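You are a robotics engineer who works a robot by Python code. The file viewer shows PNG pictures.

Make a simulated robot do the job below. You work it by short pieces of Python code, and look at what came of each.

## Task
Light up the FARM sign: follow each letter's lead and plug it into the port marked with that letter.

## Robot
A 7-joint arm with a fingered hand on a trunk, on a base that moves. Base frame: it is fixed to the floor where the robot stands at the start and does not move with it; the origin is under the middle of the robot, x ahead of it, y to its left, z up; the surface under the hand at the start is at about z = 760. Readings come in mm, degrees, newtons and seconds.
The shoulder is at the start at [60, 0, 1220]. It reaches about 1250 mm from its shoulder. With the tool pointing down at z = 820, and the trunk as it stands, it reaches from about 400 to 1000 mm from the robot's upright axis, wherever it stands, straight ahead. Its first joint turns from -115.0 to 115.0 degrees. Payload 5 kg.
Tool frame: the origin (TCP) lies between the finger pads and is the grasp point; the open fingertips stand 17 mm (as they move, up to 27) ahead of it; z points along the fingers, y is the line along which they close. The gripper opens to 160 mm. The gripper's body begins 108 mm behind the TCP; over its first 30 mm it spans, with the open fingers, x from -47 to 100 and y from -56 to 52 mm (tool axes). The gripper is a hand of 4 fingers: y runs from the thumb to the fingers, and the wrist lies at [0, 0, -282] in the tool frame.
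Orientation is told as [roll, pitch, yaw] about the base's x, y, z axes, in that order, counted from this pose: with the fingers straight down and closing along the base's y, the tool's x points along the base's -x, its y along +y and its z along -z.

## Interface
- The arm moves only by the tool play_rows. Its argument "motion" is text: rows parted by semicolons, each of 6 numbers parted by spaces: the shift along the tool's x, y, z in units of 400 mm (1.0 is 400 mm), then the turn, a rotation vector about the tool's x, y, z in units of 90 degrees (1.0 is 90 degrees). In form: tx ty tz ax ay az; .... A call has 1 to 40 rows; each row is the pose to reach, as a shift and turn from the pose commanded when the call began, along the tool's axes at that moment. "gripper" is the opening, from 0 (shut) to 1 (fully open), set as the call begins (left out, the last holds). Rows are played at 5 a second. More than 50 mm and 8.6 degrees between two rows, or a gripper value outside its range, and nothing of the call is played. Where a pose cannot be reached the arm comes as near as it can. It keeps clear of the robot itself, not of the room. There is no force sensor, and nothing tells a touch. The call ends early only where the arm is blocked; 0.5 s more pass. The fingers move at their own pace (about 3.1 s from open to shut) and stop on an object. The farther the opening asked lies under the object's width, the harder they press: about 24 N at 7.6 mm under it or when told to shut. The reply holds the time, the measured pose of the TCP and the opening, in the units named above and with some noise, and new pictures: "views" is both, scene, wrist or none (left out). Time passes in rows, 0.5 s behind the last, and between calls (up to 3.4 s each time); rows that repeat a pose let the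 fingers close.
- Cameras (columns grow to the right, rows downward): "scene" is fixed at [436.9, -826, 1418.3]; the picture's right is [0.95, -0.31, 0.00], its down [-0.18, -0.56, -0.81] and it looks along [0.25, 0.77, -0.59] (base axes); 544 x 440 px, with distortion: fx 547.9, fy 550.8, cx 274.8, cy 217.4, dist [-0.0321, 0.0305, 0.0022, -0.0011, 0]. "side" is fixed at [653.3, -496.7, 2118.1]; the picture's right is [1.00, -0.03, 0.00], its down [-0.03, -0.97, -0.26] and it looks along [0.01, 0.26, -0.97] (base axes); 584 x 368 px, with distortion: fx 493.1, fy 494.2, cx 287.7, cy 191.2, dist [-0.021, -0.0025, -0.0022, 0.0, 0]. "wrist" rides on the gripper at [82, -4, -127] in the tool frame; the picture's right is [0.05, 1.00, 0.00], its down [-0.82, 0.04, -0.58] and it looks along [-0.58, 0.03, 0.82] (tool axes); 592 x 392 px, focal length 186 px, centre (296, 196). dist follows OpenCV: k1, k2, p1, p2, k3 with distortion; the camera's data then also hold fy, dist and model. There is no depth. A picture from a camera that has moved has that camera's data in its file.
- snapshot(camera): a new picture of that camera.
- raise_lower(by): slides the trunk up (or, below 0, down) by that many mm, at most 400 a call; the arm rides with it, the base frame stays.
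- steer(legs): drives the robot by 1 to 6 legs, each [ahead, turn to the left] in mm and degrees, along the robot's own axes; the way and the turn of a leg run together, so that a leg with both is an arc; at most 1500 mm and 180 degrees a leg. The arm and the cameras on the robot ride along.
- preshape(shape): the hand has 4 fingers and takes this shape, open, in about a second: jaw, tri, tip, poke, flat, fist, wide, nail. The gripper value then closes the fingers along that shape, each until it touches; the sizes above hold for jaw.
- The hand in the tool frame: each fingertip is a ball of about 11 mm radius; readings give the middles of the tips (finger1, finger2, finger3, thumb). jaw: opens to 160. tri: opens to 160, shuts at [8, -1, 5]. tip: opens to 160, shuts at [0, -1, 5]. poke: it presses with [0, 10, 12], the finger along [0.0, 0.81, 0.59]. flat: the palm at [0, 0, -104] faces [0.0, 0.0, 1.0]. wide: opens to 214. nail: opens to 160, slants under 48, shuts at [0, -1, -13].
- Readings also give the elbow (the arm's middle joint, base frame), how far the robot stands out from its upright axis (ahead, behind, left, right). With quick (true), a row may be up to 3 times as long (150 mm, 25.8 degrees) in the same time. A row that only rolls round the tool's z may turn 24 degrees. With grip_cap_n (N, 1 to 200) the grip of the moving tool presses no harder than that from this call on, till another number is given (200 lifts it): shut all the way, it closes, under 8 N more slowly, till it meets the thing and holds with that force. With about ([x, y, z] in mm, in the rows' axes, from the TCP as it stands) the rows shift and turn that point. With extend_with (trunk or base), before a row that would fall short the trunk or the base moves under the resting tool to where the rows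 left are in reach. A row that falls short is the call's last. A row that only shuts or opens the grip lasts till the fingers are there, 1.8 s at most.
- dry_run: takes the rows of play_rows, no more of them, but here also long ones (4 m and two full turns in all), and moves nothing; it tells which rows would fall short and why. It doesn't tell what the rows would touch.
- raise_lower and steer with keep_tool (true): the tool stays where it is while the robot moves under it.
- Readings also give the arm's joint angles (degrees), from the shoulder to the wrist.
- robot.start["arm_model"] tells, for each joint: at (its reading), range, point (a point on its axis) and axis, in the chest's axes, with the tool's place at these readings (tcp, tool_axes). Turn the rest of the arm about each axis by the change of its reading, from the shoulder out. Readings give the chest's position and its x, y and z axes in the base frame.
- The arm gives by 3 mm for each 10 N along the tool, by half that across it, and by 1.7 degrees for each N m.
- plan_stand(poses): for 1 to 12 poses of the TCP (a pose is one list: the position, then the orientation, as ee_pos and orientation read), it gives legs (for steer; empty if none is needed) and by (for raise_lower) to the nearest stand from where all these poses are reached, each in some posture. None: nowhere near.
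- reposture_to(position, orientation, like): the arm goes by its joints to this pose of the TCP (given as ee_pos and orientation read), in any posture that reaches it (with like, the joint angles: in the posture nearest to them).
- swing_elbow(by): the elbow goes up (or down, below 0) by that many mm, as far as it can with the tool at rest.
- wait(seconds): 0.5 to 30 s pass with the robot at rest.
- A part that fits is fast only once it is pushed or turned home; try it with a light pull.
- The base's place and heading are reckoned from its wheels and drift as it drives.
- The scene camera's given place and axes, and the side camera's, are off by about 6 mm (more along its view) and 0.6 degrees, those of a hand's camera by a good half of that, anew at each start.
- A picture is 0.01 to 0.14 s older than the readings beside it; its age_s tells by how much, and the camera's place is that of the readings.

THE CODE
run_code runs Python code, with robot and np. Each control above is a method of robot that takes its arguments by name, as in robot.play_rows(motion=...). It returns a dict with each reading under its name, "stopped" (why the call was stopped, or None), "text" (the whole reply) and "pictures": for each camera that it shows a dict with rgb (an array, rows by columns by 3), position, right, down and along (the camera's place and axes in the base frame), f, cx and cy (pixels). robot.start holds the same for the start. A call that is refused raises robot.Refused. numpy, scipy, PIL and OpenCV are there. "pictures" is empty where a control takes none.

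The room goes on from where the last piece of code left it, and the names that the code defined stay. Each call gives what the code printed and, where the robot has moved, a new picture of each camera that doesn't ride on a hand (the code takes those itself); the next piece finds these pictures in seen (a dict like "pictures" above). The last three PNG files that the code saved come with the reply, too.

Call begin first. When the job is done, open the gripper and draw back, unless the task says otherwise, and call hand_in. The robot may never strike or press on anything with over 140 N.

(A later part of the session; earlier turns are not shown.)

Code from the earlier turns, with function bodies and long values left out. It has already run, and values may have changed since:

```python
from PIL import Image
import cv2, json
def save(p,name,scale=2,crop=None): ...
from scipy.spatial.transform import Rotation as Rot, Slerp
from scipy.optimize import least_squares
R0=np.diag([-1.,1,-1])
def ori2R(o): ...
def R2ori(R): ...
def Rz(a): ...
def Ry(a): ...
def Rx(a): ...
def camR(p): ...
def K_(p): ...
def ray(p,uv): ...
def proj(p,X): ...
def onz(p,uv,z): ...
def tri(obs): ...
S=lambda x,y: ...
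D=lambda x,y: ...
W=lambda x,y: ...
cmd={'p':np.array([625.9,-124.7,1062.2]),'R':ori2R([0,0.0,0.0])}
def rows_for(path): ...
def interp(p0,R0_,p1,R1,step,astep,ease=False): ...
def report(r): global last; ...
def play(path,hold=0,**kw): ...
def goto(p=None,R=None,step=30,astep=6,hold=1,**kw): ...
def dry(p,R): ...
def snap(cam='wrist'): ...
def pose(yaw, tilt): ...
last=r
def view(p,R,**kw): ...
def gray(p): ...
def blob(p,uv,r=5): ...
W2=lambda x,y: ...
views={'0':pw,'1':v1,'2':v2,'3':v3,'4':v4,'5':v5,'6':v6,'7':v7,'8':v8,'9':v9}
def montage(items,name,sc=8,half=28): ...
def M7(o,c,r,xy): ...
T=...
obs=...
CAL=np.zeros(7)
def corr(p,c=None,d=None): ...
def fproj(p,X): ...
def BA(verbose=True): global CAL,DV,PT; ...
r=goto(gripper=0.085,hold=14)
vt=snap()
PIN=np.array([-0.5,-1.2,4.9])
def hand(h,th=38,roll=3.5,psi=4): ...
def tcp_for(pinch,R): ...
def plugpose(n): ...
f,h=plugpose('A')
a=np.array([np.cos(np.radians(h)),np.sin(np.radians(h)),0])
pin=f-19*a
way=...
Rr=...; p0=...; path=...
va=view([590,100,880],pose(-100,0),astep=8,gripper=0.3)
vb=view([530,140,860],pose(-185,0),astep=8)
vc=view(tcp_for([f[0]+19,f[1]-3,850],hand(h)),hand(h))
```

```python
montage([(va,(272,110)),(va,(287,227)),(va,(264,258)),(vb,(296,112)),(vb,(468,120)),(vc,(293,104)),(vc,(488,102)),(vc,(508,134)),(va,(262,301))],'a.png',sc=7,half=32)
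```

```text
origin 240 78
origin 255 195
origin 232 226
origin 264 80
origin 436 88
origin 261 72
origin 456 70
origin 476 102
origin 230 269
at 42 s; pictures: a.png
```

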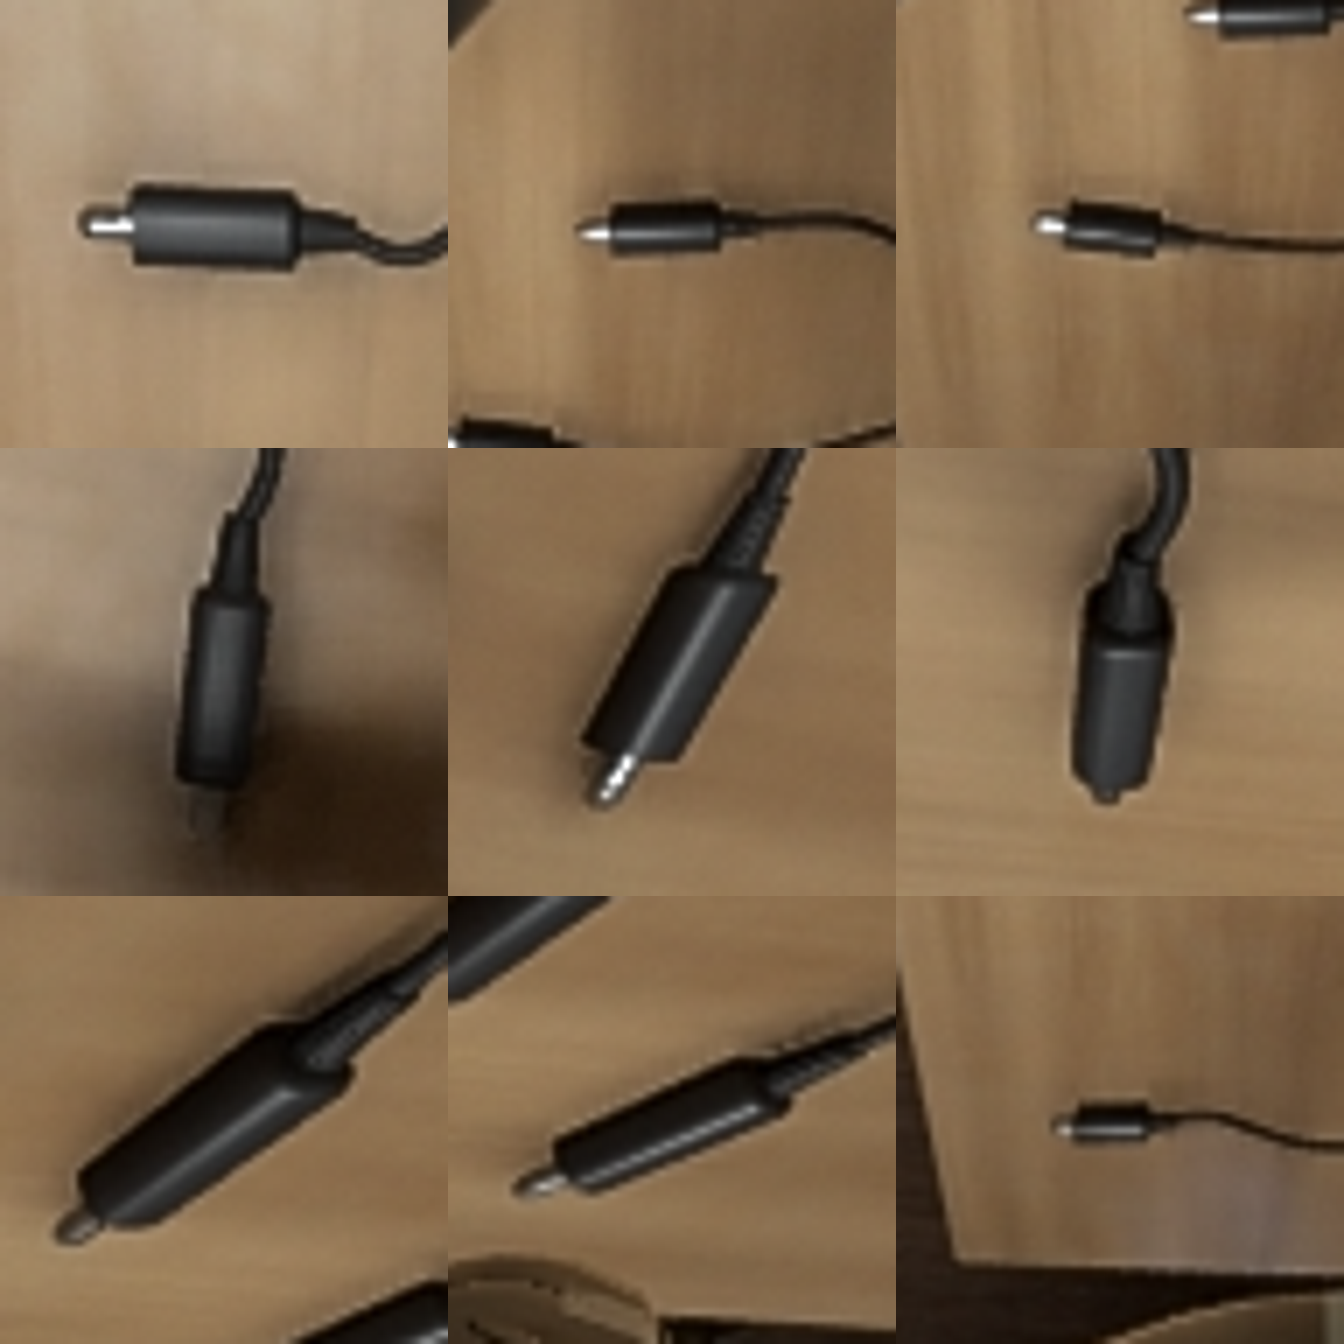

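```python
views.update(a=va,b=vb,c=vc)
T=[('a','A',(240,78),0,0,(78,222),(132,225),(298,229)),('a','M',(255,195),1,0,(577,233),(610,229),(720,225)),('a','F',(232,226),2,0,(1030,221),(1067,226),(1160,232)),
('b','A',(264,80),0,1,None,(213,775),(231,598)),('b','M',(436,88),1,1,(596,805),(633,747),(723,574)),('c','A',(261,72),2,1,(1106,797),(1112,762),(1129,614)),
('c','M',(456,70),0,2,(59,1240),(116,1197),(314,1052)),('c','F',(476,102),1,2,(516,1193),(571,1167),(768,1083)),('a','R',(230,269),2,2,(1053,1131),(1075,1124),(1148,1121))]
for k,n,o,c,r_,t,f,b in T:
    for nm,xy in (('tip',t),('front',f),('rear',b)):
        if xy: obs.append((k,nm+n,M7(o,c,r_,xy),0.4))
BA()
```

```text
cal [ 0.19 -0.46  3.12 -0.15  0.25 -0.12  0.09] sd [0.44 0.7  0.82 0.1  0.08 0.07 0.25] rms 0.8599900048821572
cb [ 750.46 -474.28  762.36] [1.11 1.29 1.36]
ct [ 751.11 -473.57  844.92] [1.11 1.23 1.11]
frontA [552.94 141.38 767.2 ] [0.45 0.4  1.05]
frontF [ 481.93 -131.81  766.22] [0.52 0.53 1.02]
frontM [542.72 -52.42 766.81] [0.44 0.48 0.98]
frontR [ 436.82 -310.7   765.86] [0.69 0.78 1.19]
portA [ 802.47 -232.83  801.76] [0.57 0.51 0.88]
portF [ 822.53 -138.51  801.86] [0.63 0.46 0.92]
portM [ 812.5  -185.66  801.79] [0.6  0.49 0.9 ]
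portR [832.7  -91.35 801.6 ] [0.7  0.45 0.94]
rearA [579.51 137.5  766.94] [0.42 0.39 1.  ]
rearF [ 507.81 -140.34  766.42] [0.5  0.52 1.01]
rearM [569.33 -54.91 766.39] [0.41 0.5  0.97]
rearR [ 463.85 -313.18  766.  ] [0.65 0.78 1.19]
tipA [543.73 143.11 767.53] [0.48 0.42 1.04]
tipF [ 472.97 -128.95  766.39] [0.52 0.53 1.01]
tipM [532.88 -51.79 766.91] [0.45 0.48 0.98]
tipR [ 428.06 -309.42  767.9 ] [0.69 0.77 1.2 ]
0 [ 0.11 -0.11  0.17 -0.02 -0.07 -0.04]
1 [ 0.17  0.1   0.01  0.05 -0.04 -0.  ]
2 [ 0.12  0.29 -0.24  0.    0.03  0.03]
3 [-0.23 -0.39 -0.17  0.02  0.03 -0.09]
4 [ 0.07 -0.86  0.35 -0.13 -0.04 -0.05]
5 [-0.14 -0.09 -0.12 -0.01  0.05  0.03]
6 [-0.05  0.33  0.27  0.01 -0.02  0.1 ]
7 [ 0.26 -0.02 -0.19  0.01 -0.02 -0.02]
8 [-0.18  0.23  0.18 -0.02  0.04 -0.02]
9 [-0.04  0.46  0.02  0.08  0.04  0.08]
a [-0.35 -0.07  0.    0.01  0.03  0.02]
b [ 0.19 -0.19 -0.26 -0.   -0.04 -0.05]
c [ 0.06  0.15 -0.01  0.01  0.01  0.03]
at 42 s; pictures: none, as the robot has not moved
```

```python
def unit(h): return np.array([np.cos(np.radians(h)),np.sin(np.radians(h)),0])
def meas():
    return np.array(last['ee_pos']),ori2R(last['orientation'])
def tips():
    p,R=meas(); return p+np.array(last['fingertips'])@R.T
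OFF=np.zeros(3)
def go(pinch,R,step=10,hold=3,fix=True,**kw):
    global OFF
    t=tcp_for(pinch,R)
    goto(t-OFF,R,step=step,hold=hold,**kw)
    e=meas()[0]-t
    if fix:
        OFF=OFF+e*0.7
    print('  pinch err',e,'OFF',OFF)
def overlay(p,pts,name,sc=10,box=(246,140,346,230),gamma=1.0):
    im=(255*(np.asarray(p['rgb'])/255.)**gamma).astype(np.uint8)
    im=np.array(Image.fromarray(im).crop(box).resize(((box[2]-box[0])*sc,(box[3]-box[1])*sc),Image.BICUBIC))
    for uv in pts:
        x,y=(uv[0]+.5-box[0])*sc,(uv[1]+.5-box[1])*sc
        cv2.drawMarker(im,(int(round(x)),int(round(y))),(255,0,0),cv2.MARKER_CROSS,12,1)
    Image.fromarray(im).save(name)
f,h=plugpose('A'); print(f,h); a=unit(h); RH=hand(h)
pin=f-19.5*a
OFF=np.array([0,0,1.2])
pin[2]=800; go(pin,RH,step=15,gripper=0.15,hold=6)
pin[2]=780; go(pin,RH,step=8)
print(tips())
p=snap(); overlay(p,fproj(corr(p),[PT[k+'A'] for k in ('tip','front','rear')]),'a.png',gamma=.6)
save(snap('scene'),'b.png',7,(160,110,310,240))
```

```text
[552.94 141.38 767.2 ] -188.90926015194364
t 43.7 pos [576.3, 136.4, 803.3] ori [4.5, -38.1, 172.1] grip 23.3 err [ 0.76 -0.69  0.89] [-0.05 -0.05 -0.21] stop None
  pinch err [ 0.76 -0.69 -0.31] OFF [ 0.53 -0.48  0.99]
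t 45.0 pos [576.1, 138.1, 784.1] ori [4.5, -38.2, 172.1] grip 23.3 err [1.09 0.53 1.48] [-0.04  0.05 -0.21] stop None
  pinch err [0.56 1.01 0.49] OFF [0.93 0.23 1.33]
[[597.77  11.46 784.66]
 [570.04 116.11 780.8 ]
 [550.74  18.48 821.91]
 [575.99 162.86 779.31]]
at 45 s; pictures: scene, side, a.png, b.png
```

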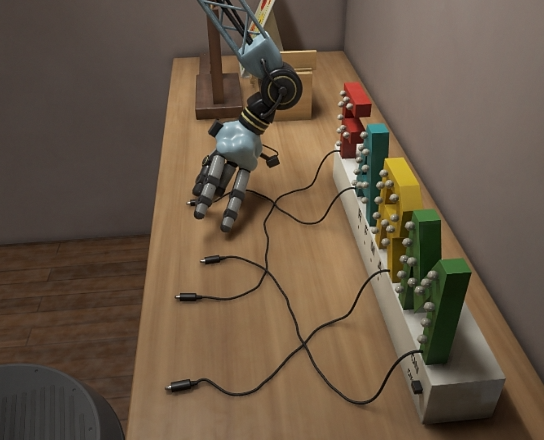

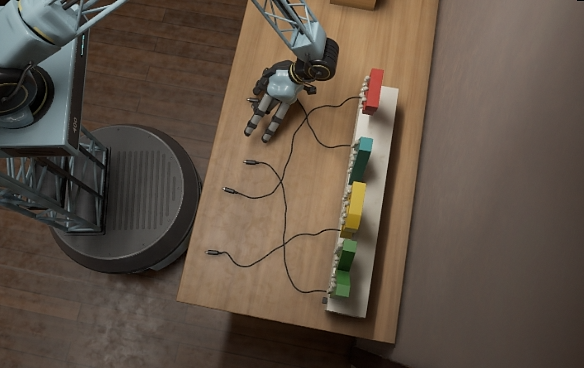

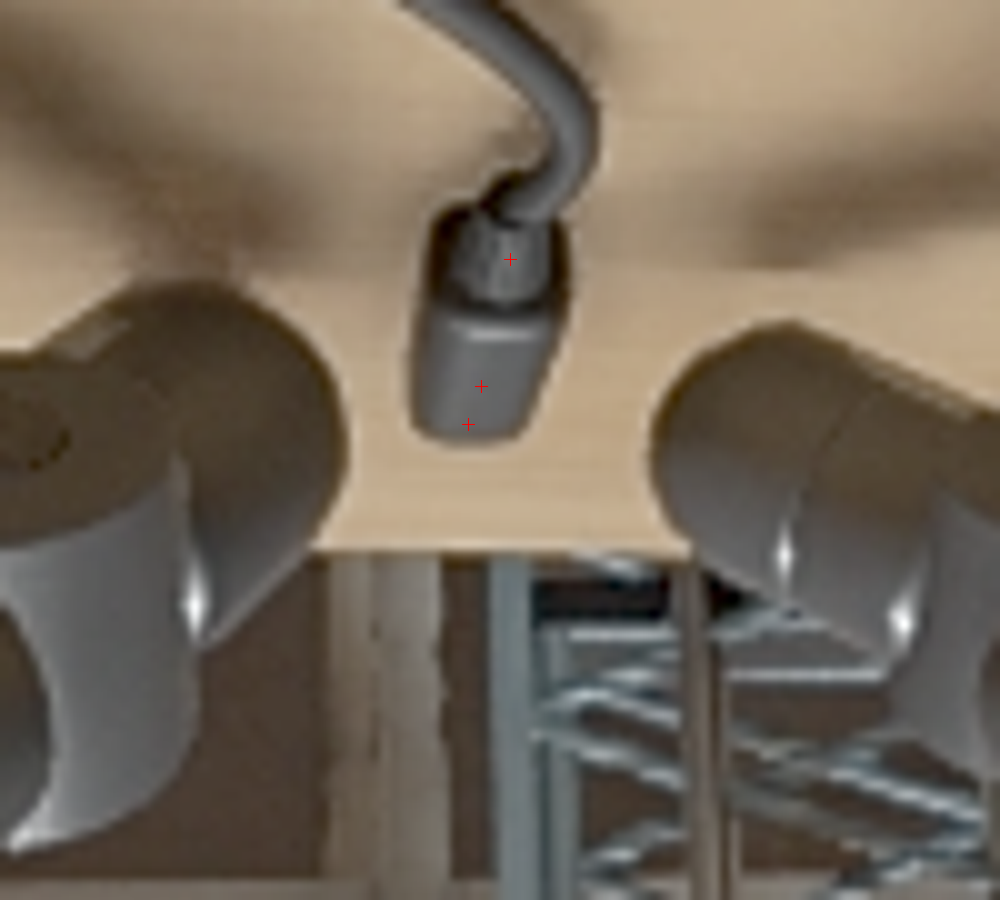

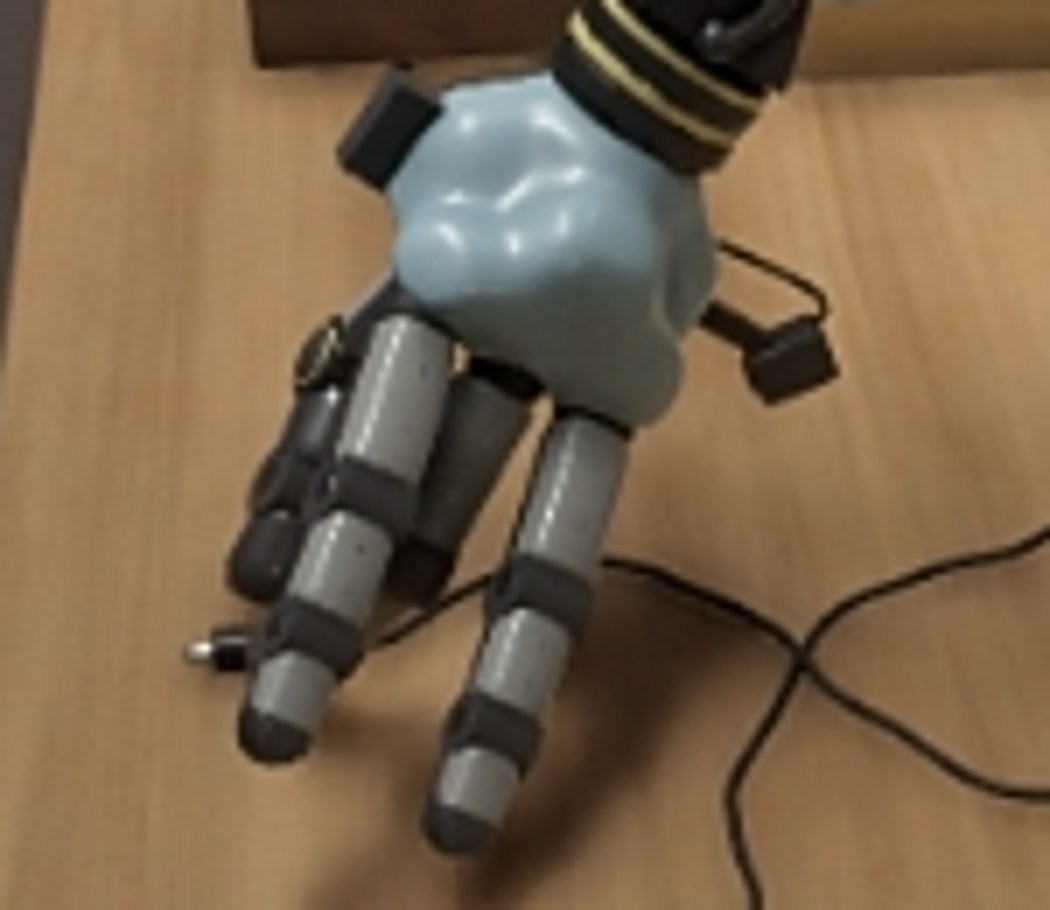

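```python
RH=hand(h,roll=2.2)
seq=[]
for z in (777,775,773.5,772,770.5):
    pin[2]=z; go(pin,RH,step=3,fix=(z==777)); p=snap(); seq.append(p); print(tips()[:,2],last['fingertips'], p['position'])
ims=[]
for p in seq: 
    overlay(p,fproj(corr(p),[PT[k+'A'] for k in ('tip','front','rear')]),'t.png',sc=7,box=(266,150,330,210),gamma=.6); ims.append(np.array(Image.open('t.png')))
ims.append(ims[0]*0)
Image.fromarray(np.vstack([np.hstack(ims[:3]),np.hstack(ims[3:])])).save('t.png')
```

```text
t 46.1 pos [574.7, 137.9, 781.2] ori [2.9, -38.0, 173.1] grip 23.3 err [0.1  1.12 1.94] [-0.1  -0.11 -0.2 ] stop None
  pinch err [-0.83  0.89  0.61] OFF [0.35 0.85 1.76]
[779.2  777.39 816.29 776.94] [[30.2, 124.0, -14.8], [-0.3, 22.2, 6.2], [-30.2, 123.5, -14.7], [0.2, -24.9, 4.0]] [718.9 132.3 830.8]
t 47.0 pos [575.2, 137.3, 779.8] ori [2.3, -38.1, 173.6] grip 23.2 err [0.02 1.15 2.97] [ 0.38 -0.06 -0.07] stop None
  pinch err [-0.33  0.29  1.21] OFF [0.35 0.85 1.76]
[776.72 775.81 813.89 775.75] [[30.2, 124.0, -14.8], [-0.3, 22.2, 6.2], [-30.2, 123.5, -14.7], [0.2, -24.9, 4.0]] [719.7 131.4 830.1]
t 47.9 pos [575.3, 137.9, 780.3] ori [2.0, -38.3, 173.8] grip 24.4 err [0.12 1.75 4.97] [ 0.64  0.11 -0.06] stop None
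  pinch err [-0.23  0.89  3.21] OFF [0.35 0.85 1.76]
[776.59 776.23 813.93 775.71] [[30.2, 124.0, -14.8], [-0.3, 22.2, 6.2], [-30.2, 123.5, -14.7], [0.9, -24.1, 4.3]] [718.9 132.  829.2]
t 49.2 pos [575.5, 137.7, 780.5] ori [1.7, -38.3, 174.1] grip 23.2 err [0.32 1.55 6.67] [0.87 0.08 0.06] stop None
  pinch err [-0.03  0.69  4.91] OFF [0.35 0.85 1.76]
[776.28 776.34 813.62 776.01] [[30.2, 124.0, -14.8], [-0.3, 22.2, 6.2], [-30.2, 123.5, -14.7], [0.9, -24.1, 4.3]] [719.8 130.  829.1]
t 50.1 pos [575.8, 137.5, 780.7] ori [1.5, -38.4, 174.1] grip 22.6 err [0.62 1.35 8.37] [ 1.04  0.17 -0.07] stop None
  pinch err [0.27 0.49 6.61] OFF [0.35 0.85 1.76]
[776.08 776.48 813.51 776.28] [[30.2, 124.0, -14.8], [-0.3, 22.2, 6.2], [-30.2, 123.5, -14.7], [0.9, -24.1, 4.3]] [720.2 129.7 829.1]
at 50 s; pictures: scene, side, t.png
```

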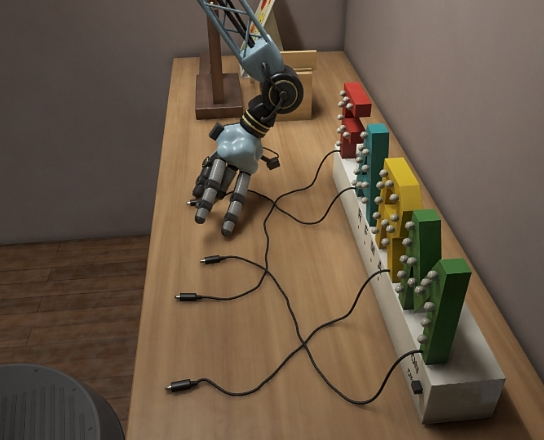

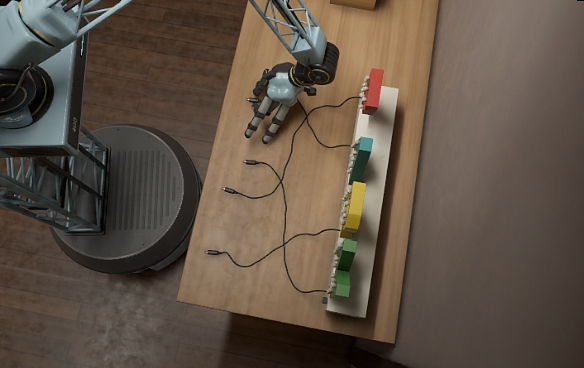

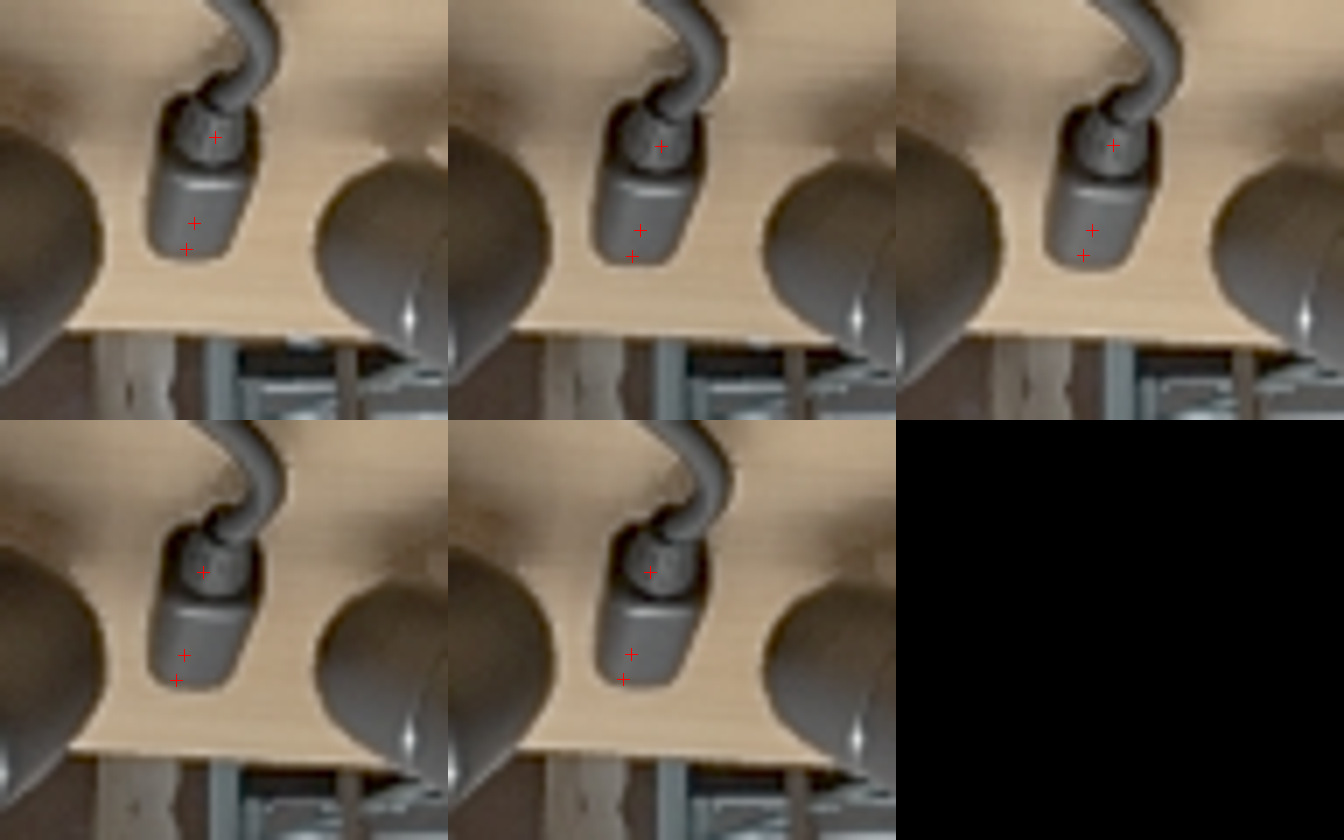

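```python
def strip(seq,name,box=(266,150,330,210),sc=7,pts=None,gamma=.6):
    ims=[]
    for i,p in enumerate(seq):
        overlay(p,[] if pts is None else pts(p),name,sc=sc,box=box,gamma=gamma); ims.append(np.array(Image.open(name)))
    while len(ims)%3 and len(ims)>3: ims.append(ims[0]*0)
    Image.fromarray(np.vstack([np.hstack(ims[i:i+3]) for i in range(0,len(ims),3)])).save(name)
seq=[]
pin[2]=775.3; go(pin,RH,step=3,fix=False); seq.append(snap())
goto(gripper=0,grip_cap_n=8,hold=10); print(last['fingertips']); seq.append(snap())
pin[2]=780; go(pin,RH,step=2,fix=False); print(last['fingertips']); seq.append(snap())
strip(seq,'t.png')
```

```text
t 51.2 pos [575.3, 136.5, 779.9] ori [2.4, -38.2, 173.6] grip 24.1 err [0.12 0.35 2.77] [ 0.31  0.04 -0.01] stop None
  pinch err [-0.23 -0.51  1.01] OFF [0.35 0.85 1.76]
t 54.6 pos [575.5, 136.7, 780.1] ori [3.1, -38.0, 173.0] grip 2.6 err [0.32 0.55 2.97] [-0.26 -0.09 -0.18] stop None
[[29.4, 108.6, -3.6], [0.5, 9.7, 6.1], [-29.9, 107.2, -1.8], [-0.2, -14.6, 4.0]]
t 56.0 pos [576.7, 136.8, 785.7] ori [2.7, -38.1, 173.2] grip 0.3 err [1.52 0.65 3.87] [ 0.07 -0.03 -0.23] stop None
  pinch err [ 1.17 -0.21  2.11] OFF [0.35 0.85 1.76]
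[[30.6, 108.4, -1.8], [-0.5, 7.7, 4.3], [-29.5, 107.6, -1.3], [0.0, -13.1, 3.4]]
at 56 s; pictures: scene, side, t.png
```

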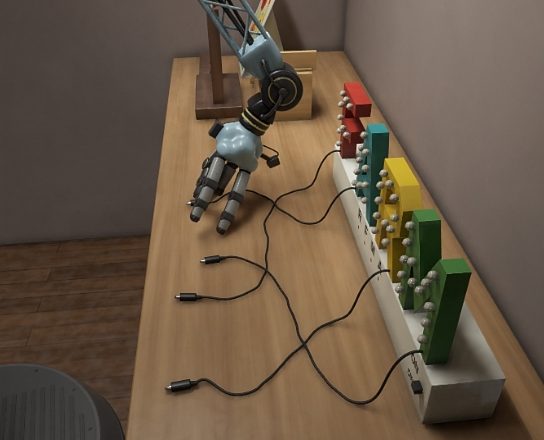

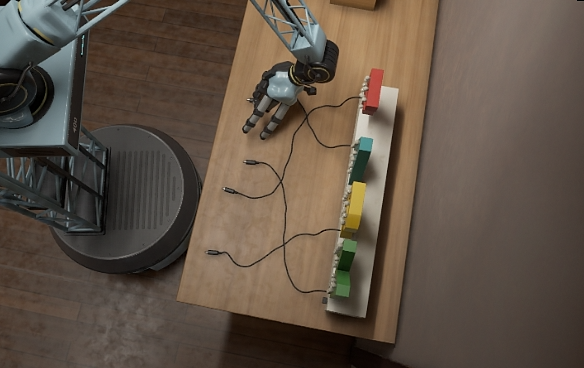

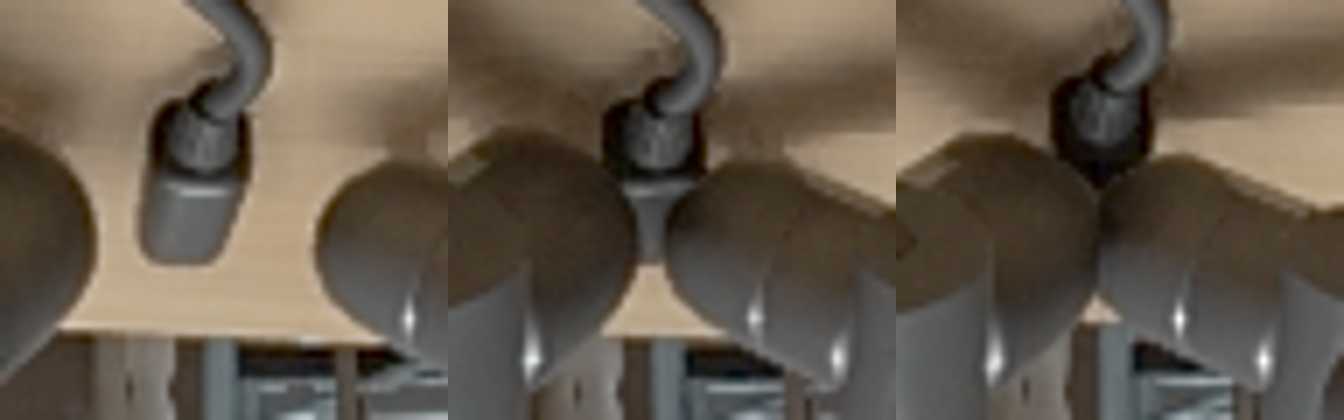

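```python
pin[2]=800; go(pin,RH,step=5,gripper=0.1,grip_cap_n=200)
pin[2]=880; go(pin,RH,step=20)
p=snap(); save(p,'a.png',2)
r=robot.preshape(shape='nail'); last=r
seq=[]
for g in (0.2,0.12,0.08,0.05,0.025,0.0):
    goto(gripper=g,hold=14 if g==.2 else 4); print(g,last['fingertips']); seq.append(snap())
strip(seq,'t.png',box=(256,160,336,225),sc=6)
```

```text
t 57.9 pos [576.4, 136.3, 803.5] ori [2.7, -38.1, 173.2] grip 16.9 err [1.22 0.15 1.67] [ 0.07 -0.03 -0.23] stop None
  pinch err [ 0.87 -0.71 -0.09] OFF [0.96 0.36 1.7 ]
t 59.6 pos [574.4, 136.9, 882.7] ori [2.7, -38.0, 173.2] grip 16.9 err [-0.17  0.25  0.81] [ 0.06 -0.13 -0.23] stop None
  pinch err [-1.13 -0.11 -0.89] OFF [0.17 0.28 1.08]
t 66.1 pos [574.5, 137.0, 882.5] ori [2.9, -38.1, 173.2] grip 31.2 err [-0.07  0.35  0.61] [-0.09 -0.01 -0.1 ] stop None
0.2 [[30.4, 125.7, -15.4], [0.2, 25.6, -12.8], [-30.1, 125.0, -14.9], [-0.2, -28.3, -13.9]]
t 68.0 pos [574.5, 137.0, 882.5] ori [2.9, -38.1, 173.2] grip 18.9 err [-0.07  0.35  0.61] [-0.09 -0.01 -0.1 ] stop None
0.12 [[30.1, 123.1, -13.2], [0.5, 19.9, -12.6], [-30.1, 125.0, -14.9], [-0.4, -22.6, -13.9]]
t 69.7 pos [574.5, 137.0, 882.5] ori [2.9, -38.1, 173.2] grip 12.6 err [-0.07  0.35  0.61] [-0.09 -0.01 -0.1 ] stop None
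0.08 [[30.3, 121.2, -11.5], [-0.3, 18.0, -12.2], [-30.2, 121.4, -11.6], [-0.2, -18.5, -14.4]]
t 71.3 pos [574.5, 137.0, 882.5] ori [2.9, -38.1, 173.2] grip 8.3 err [-0.07  0.35  0.61] [-0.09 -0.01 -0.1 ] stop None
0.05 [[30.1, 123.7, -14.7], [-0.3, 14.2, -12.0], [-29.1, 125.1, -15.2], [0.4, -16.9, -14.2]]
t 72.8 pos [574.5, 137.0, 882.5] ori [2.9, -38.1, 173.2] grip 3.6 err [-0.07  0.35  0.61] [-0.09 -0.01 -0.1 ] stop None
0.025 [[29.2, 117.7, -8.3], [-0.5, 12.2, -12.2], [-30.9, 121.5, -11.4], [-0.9, -15.4, -13.9]]
t 74.3 pos [574.5, 137.0, 882.5] ori [2.9, -38.1, 173.2] grip 0.0 err [-0.07  0.35  0.61] [-0.09 -0.01 -0.1 ] stop None
0.0 [[29.7, 106.9, -0.1], [-0.3, 6.6, -11.3], [-30.6, 105.6, -1.2], [-0.5, -10.8, -14.8]]
at 74 s; pictures: scene, side, a.png, t.png
```

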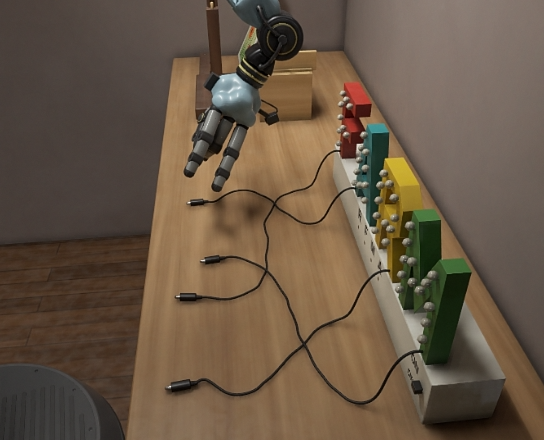

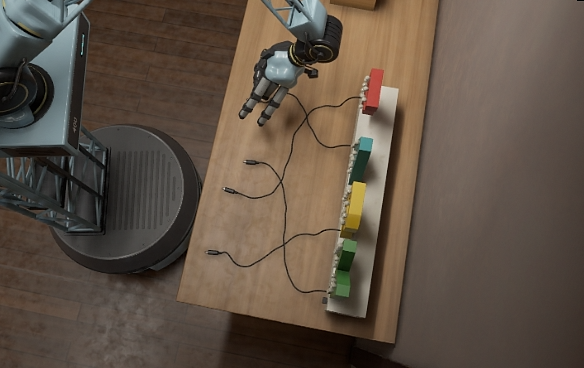

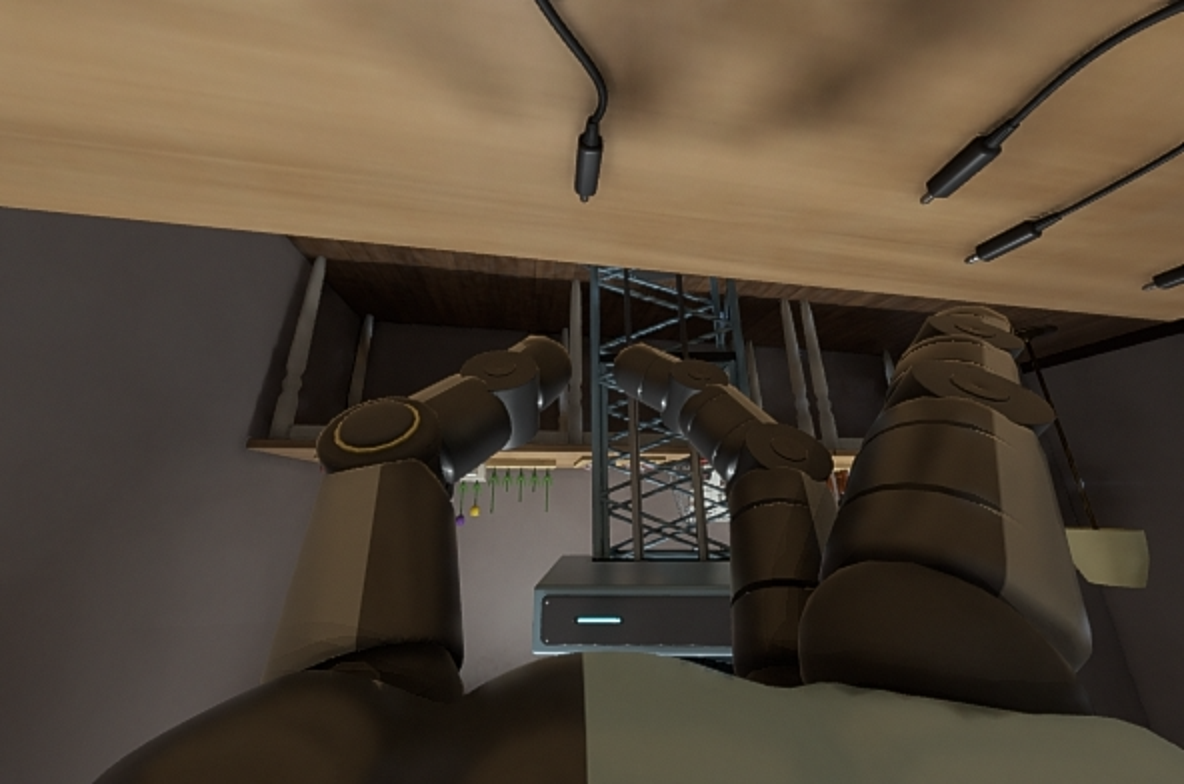

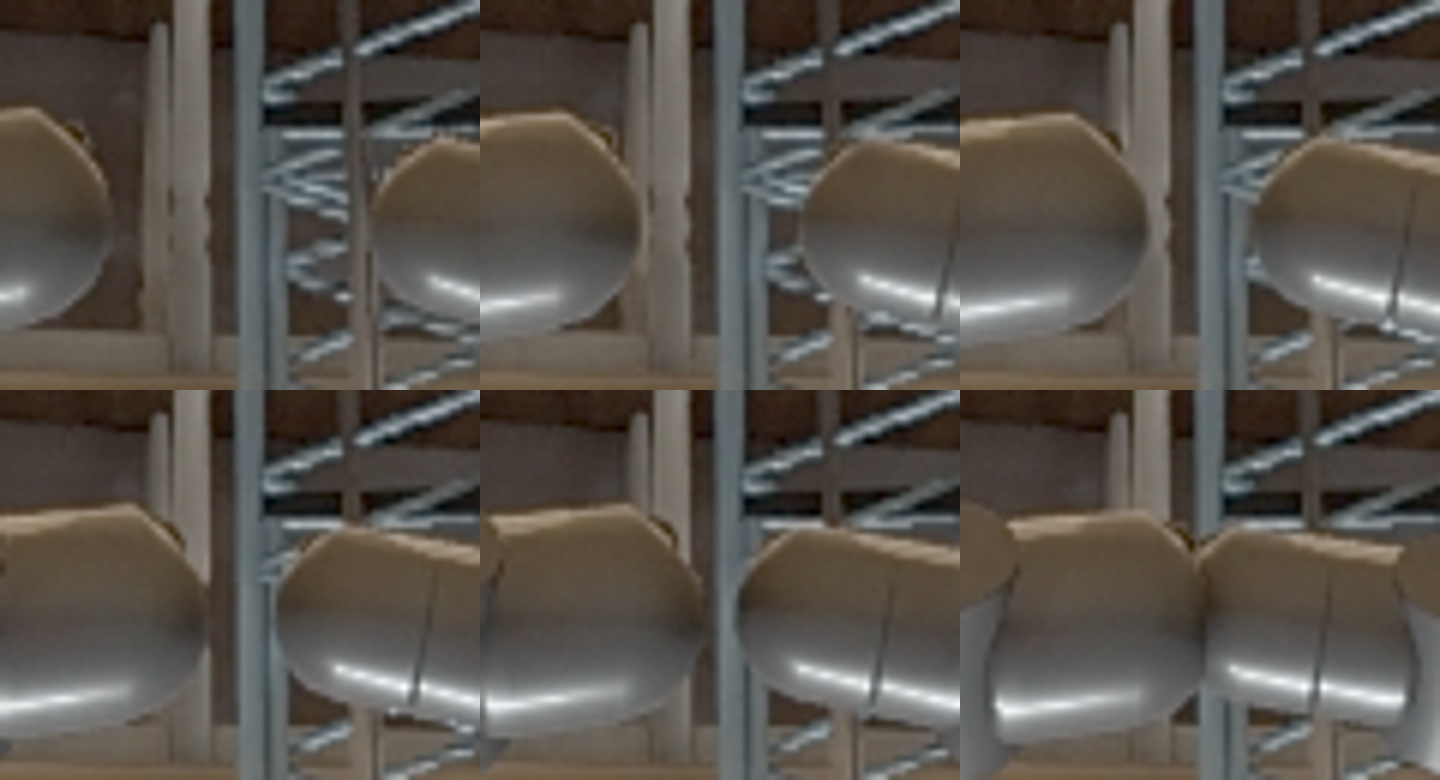

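```python
way=[(np.array([560,0,1100.]),pose(-150,20)),(np.array([520,-400,1200.]),pose(-108,30)),(np.array([512,-595,1235.]),pose(-108,36))]
path=[];p0,Rr=cmd['p'],cmd['R']
for p1,R1 in way:
    path+=interp(p0,Rr,p1,R1,100,25); p0,Rr=p1,R1
t=robot.dry_run(motion=rows_for(path))['text']; print(t)
if t.startswith('every row'):
    for p1,R1 in way: goto(p1,R1,step=40,gripper=0.07)
    goto(hold=3); print(last['text'])
    q1=snap('scene'); save(q1,'a.png',6,(190,130,360,290))
```

```text
every row is in reach
fingertips at the last pose, as now bent (base frame): [[622.0, -604.0, 1219.0], [521.0, -590.0, 1246.0], [605.0, -650.0, 1254.0], [505.0, -583.0, 1248.0]]
t 76.3 pos [559.8, -1.1, 1100.8] ori [0.2, -19.9, -150.0] grip 10.9 err [-0.2 -1.1  0.8] [-0.11 -0.18  0.07] stop None
t 79.2 pos [520.9, -400.7, 1202.7] ori [-0.1, -30.0, -108.1] grip 10.9 err [ 0.9 -0.7  2.7] [ 0.03  0.08 -0.15] stop None
t 80.8 pos [512.6, -596.4, 1234.8] ori [0.1, -36.0, -108.1] grip 10.9 err [ 0.6 -1.4 -0.2] [-0.03 -0.08 -0.04] stop None
t 81.6 pos [512.4, -596.0, 1234.8] ori [0.1, -36.0, -108.1] grip 10.9 err [ 0.4 -1.  -0.2] [-0.03 -0.08 -0.04] stop None
clock: 81.6
ee_pos: [512.4, -596.0, 1234.8]
orientation: [0.1, -36.0, -108.1]
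grip_width: 10.9
shape: nail
fingertips: [[29.6, 124.6, -15.5], [-0.5, 16.1, -11.4], [-30.5, 124.0, -15.1], [0.3, -18.9, -14.1]]
joint angles: [9.2, 30.5, -43.8, 95.6, -15.8, 44.5, -17.8]
elbow: [330.8, -74.7, 1634.7]
joints allow a turn about the tool's z of: [250.0, -170.0]
trunk travel left (down, up): [-575.0, 415.0]
robot x, y, heading: [-3.6, 0.4, -0.0]
stands out: [658.0, 310.0, 350.0, 665.0]
chest position: [-0.4, 0.3, 1219.0]
chest axes: [[1.0, 0.0, -0.0001], [0.0, 1.0, 0.0001], [0.0001, -0.0001, 1.0]]
at 82 s; pictures: scene, side, a.png
```

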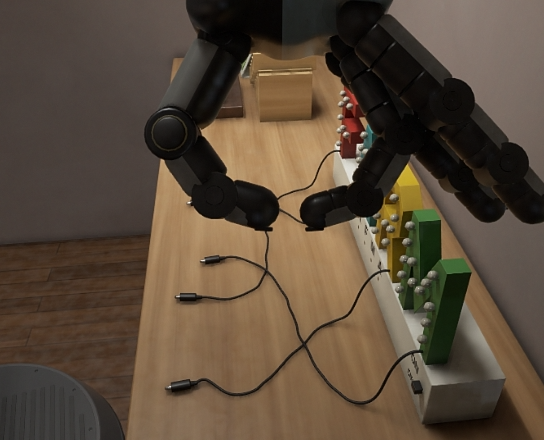

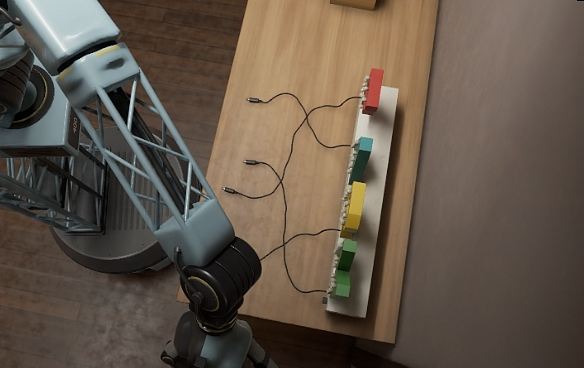

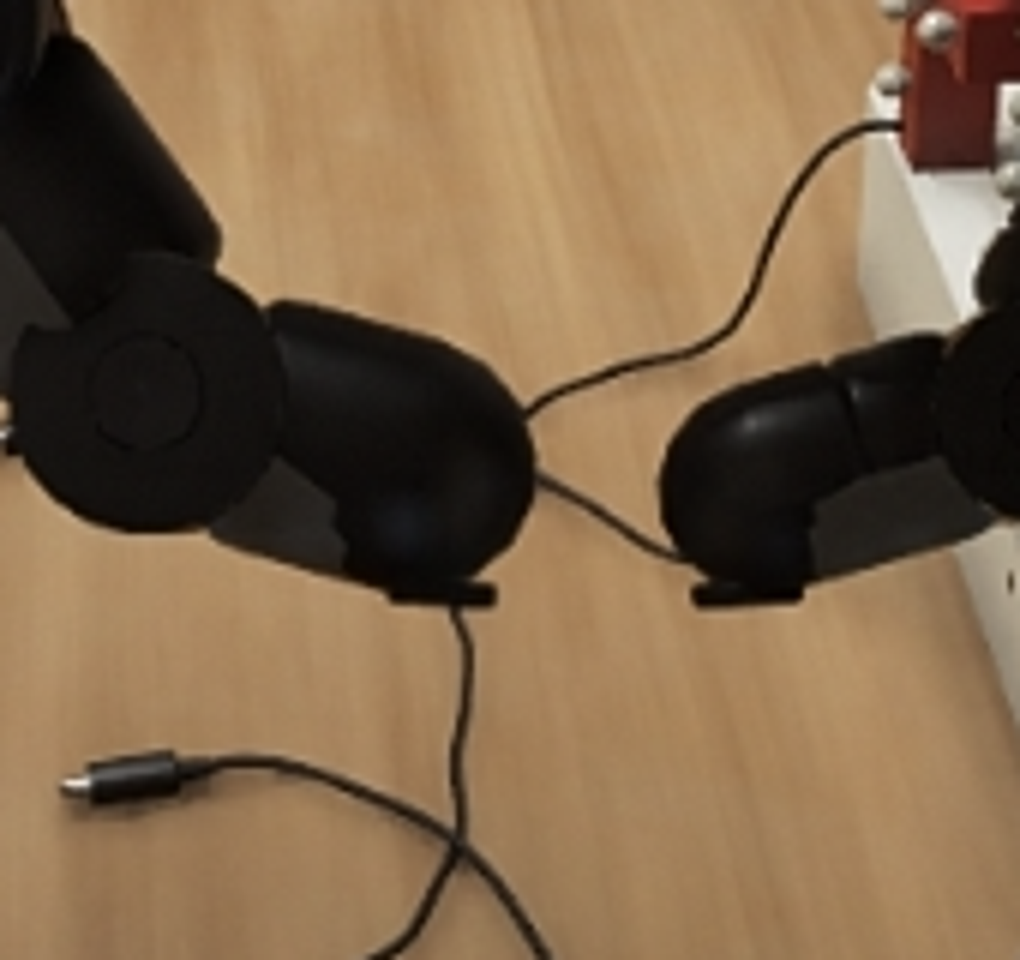

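```python
qs=[q1]
goto(gripper=0.0,hold=5); qs.append(snap('scene'))
for sh in ('tip','jaw','tri'):
    last=robot.preshape(shape=sh); goto(gripper=0.07,hold=16); print(sh,last['fingertips']); qs.append(snap('scene'))
    if sh=='tip':
        goto(gripper=0.02,hold=5); print(last['fingertips']); qs.append(snap('scene'))
strip(qs,'t.png',box=(225,175,355,285),sc=4,gamma=.5)
```

```text
t 83.7 pos [512.4, -595.9, 1234.8] ori [0.1, -36.0, -108.1] grip 0.1 err [ 0.4 -0.9 -0.2] [-0.03 -0.08 -0.04] stop None
t 91.2 pos [512.4, -595.9, 1234.8] ori [0.1, -36.0, -108.1] grip 11.2 err [ 0.4 -0.9 -0.2] [-0.03 -0.08 -0.04] stop None
tip [[30.3, 122.7, -12.7], [0.4, 16.3, 5.8], [-30.0, 125.1, -14.9], [0.0, -17.2, 3.9]]
t 93.0 pos [512.4, -595.9, 1234.8] ori [0.1, -36.0, -108.1] grip 3.8 err [ 0.4 -0.9 -0.2] [-0.03 -0.08 -0.04] stop None
[[29.8, 122.8, -12.7], [0.7, 12.3, 5.6], [-30.6, 124.5, -14.8], [0.3, -13.7, 3.0]]
t 100.1 pos [512.4, -595.9, 1234.8] ori [0.1, -36.0, -108.1] grip 11.2 err [ 0.4 -0.9 -0.2] [-0.03 -0.08 -0.04] stop None
jaw [[29.9, 16.0, 4.9], [0.1, 16.2, 6.1], [-29.7, 16.0, 6.0], [-0.1, -17.8, 4.2]]
t 107.6 pos [512.4, -595.9, 1234.8] ori [0.1, -36.0, -108.1] grip 12.1 err [ 0.4 -0.9 -0.2] [-0.03 -0.08 -0.04] stop None
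tri [[29.6, 15.9, 6.3], [-0.4, 15.9, 5.5], [-30.4, 121.3, -11.9], [-0.8, -19.0, 4.3]]
at 108 s; pictures: scene, side, t.png
```

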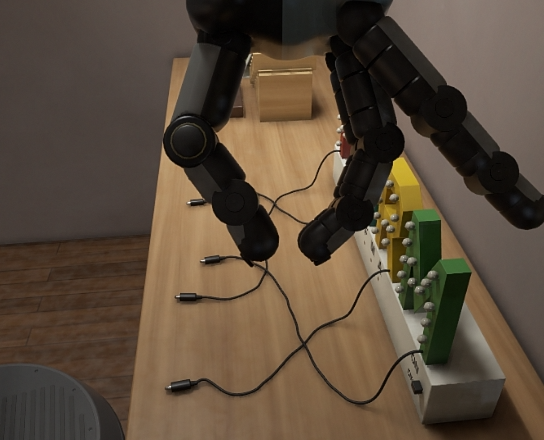

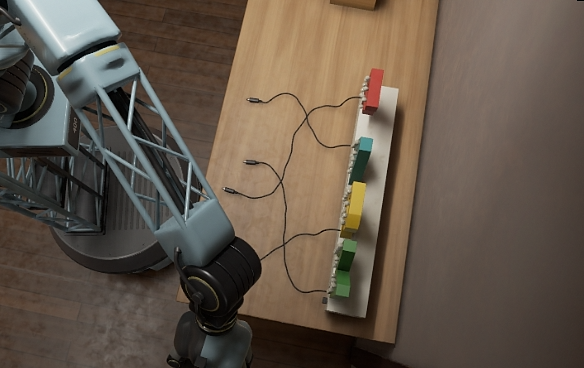

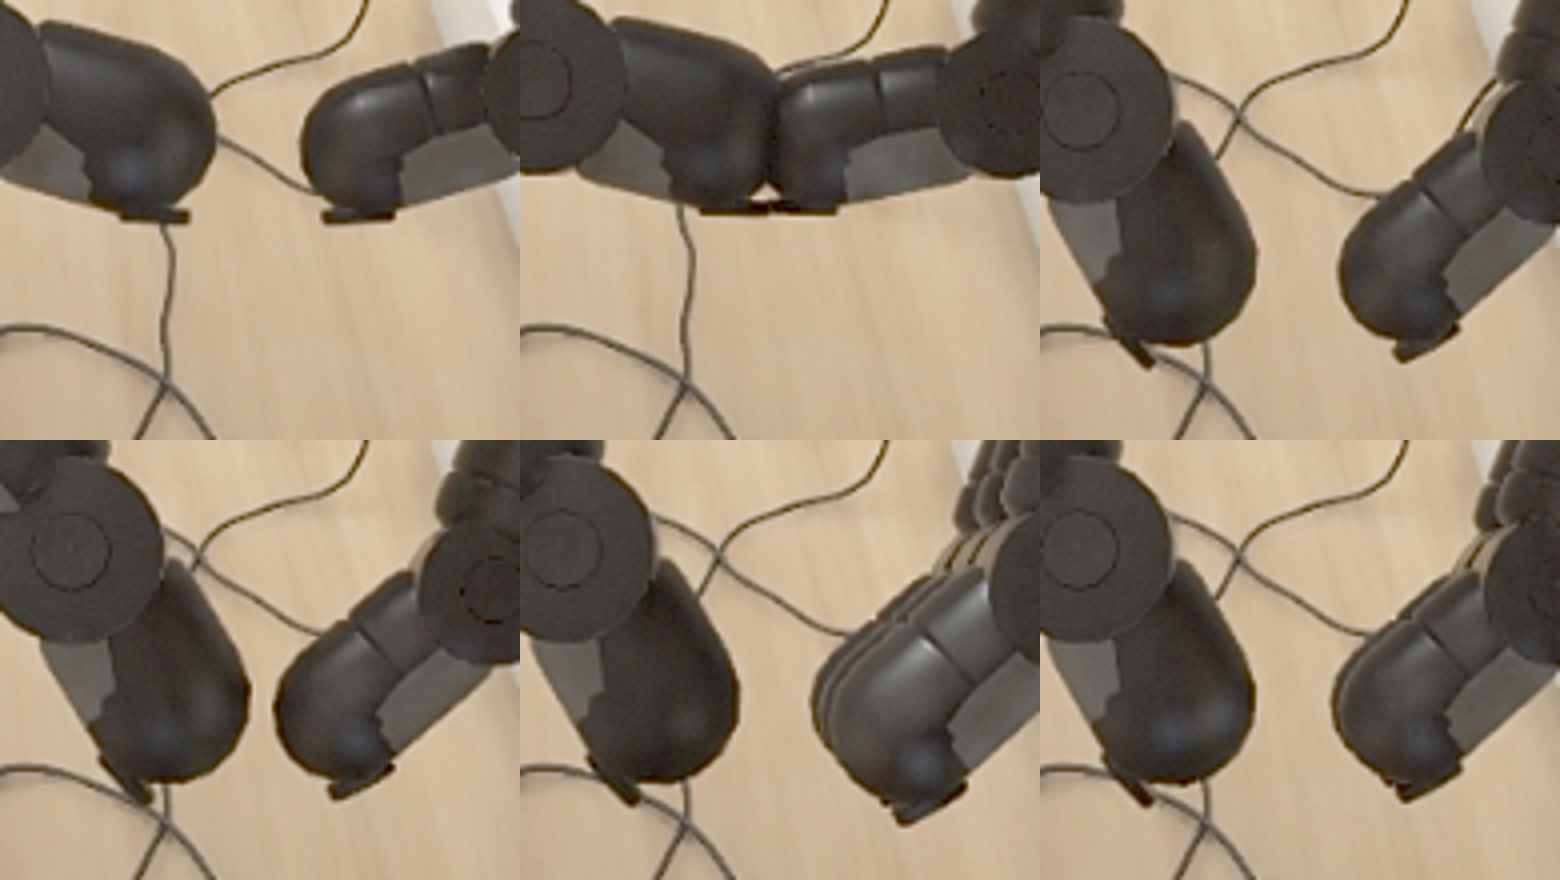

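```python
last=robot.preshape(shape='tip')
goto(gripper=0.07,hold=14)
for g in (0.01,0.06,0.003,0.06):
    goto(gripper=g,hold=4); print(g,last['fingertips'])
last=robot.preshape(shape='nail')
goto([520,-400,1200],pose(-108,30),step=40,gripper=0.14)
goto([560,0,1100],pose(-150,20),step=40)
goto([555,140,860],pose(h,0),step=40,hold=3)
p=snap(); overlay(p,fproj(corr(p),[PT[k+'A'] for k in ('tip','front','rear')]),'a.png',box=(246,70,346,160),gamma=.7)
```

```text
t 114.7 pos [512.4, -595.9, 1234.8] ori [0.1, -36.0, -108.1] grip 10.9 err [ 0.4 -0.9 -0.2] [-0.03 -0.08 -0.04] stop None
t 116.6 pos [512.4, -595.9, 1234.8] ori [0.1, -36.0, -108.1] grip 0.1 err [ 0.4 -0.9 -0.2] [-0.03 -0.08 -0.04] stop None
0.01 [[30.7, 100.0, 3.2], [0.2, 8.7, 7.5], [-30.1, 108.7, -1.5], [0.3, -9.3, 4.6]]
t 118.4 pos [512.4, -595.9, 1234.8] ori [0.1, -36.0, -108.1] grip 8.7 err [ 0.4 -0.9 -0.2] [-0.03 -0.08 -0.04] stop None
0.06 [[29.7, 124.1, -14.6], [0.5, 15.8, 6.7], [-30.2, 124.3, -15.9], [0.0, -16.8, 3.6]]
t 120.1 pos [512.4, -595.9, 1234.8] ori [0.1, -36.0, -108.1] grip 0.0 err [ 0.4 -0.9 -0.2] [-0.03 -0.08 -0.04] stop None
0.003 [[30.4, 103.4, 1.3], [-0.5, 6.7, 4.5], [-29.9, 102.7, 1.0], [0.3, -10.0, 2.6]]
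t 122.2 pos [512.4, -595.9, 1234.8] ori [0.1, -36.0, -108.1] grip 9.7 err [ 0.4 -0.9 -0.2] [-0.03 -0.08 -0.04] stop None
0.06 [[29.7, 116.0, -8.2], [-0.3, 14.9, 6.1], [-29.9, 124.2, -13.9], [-0.5, -18.1, 4.0]]
t 124.8 pos [520.4, -398.2, 1200.0] ori [0.1, -30.2, -108.2] grip 79.0 err [0.4 1.8 0. ] [-0.22 -0.02 -0.15] stop None
t 127.7 pos [558.7, -0.5, 1101.7] ori [0.1, -20.1, -150.0] grip 22.3 err [-1.3 -0.5  1.7] [-0.13  0.04  0.03] stop None
t 129.9 pos [555.9, 139.5, 861.3] ori [0.1, 0.0, 171.1] grip 22.3 err [ 0.9 -0.5  1.3] [-0.1   0.02  0.01] stop None
at 130 s; pictures: scene, side, a.png
```

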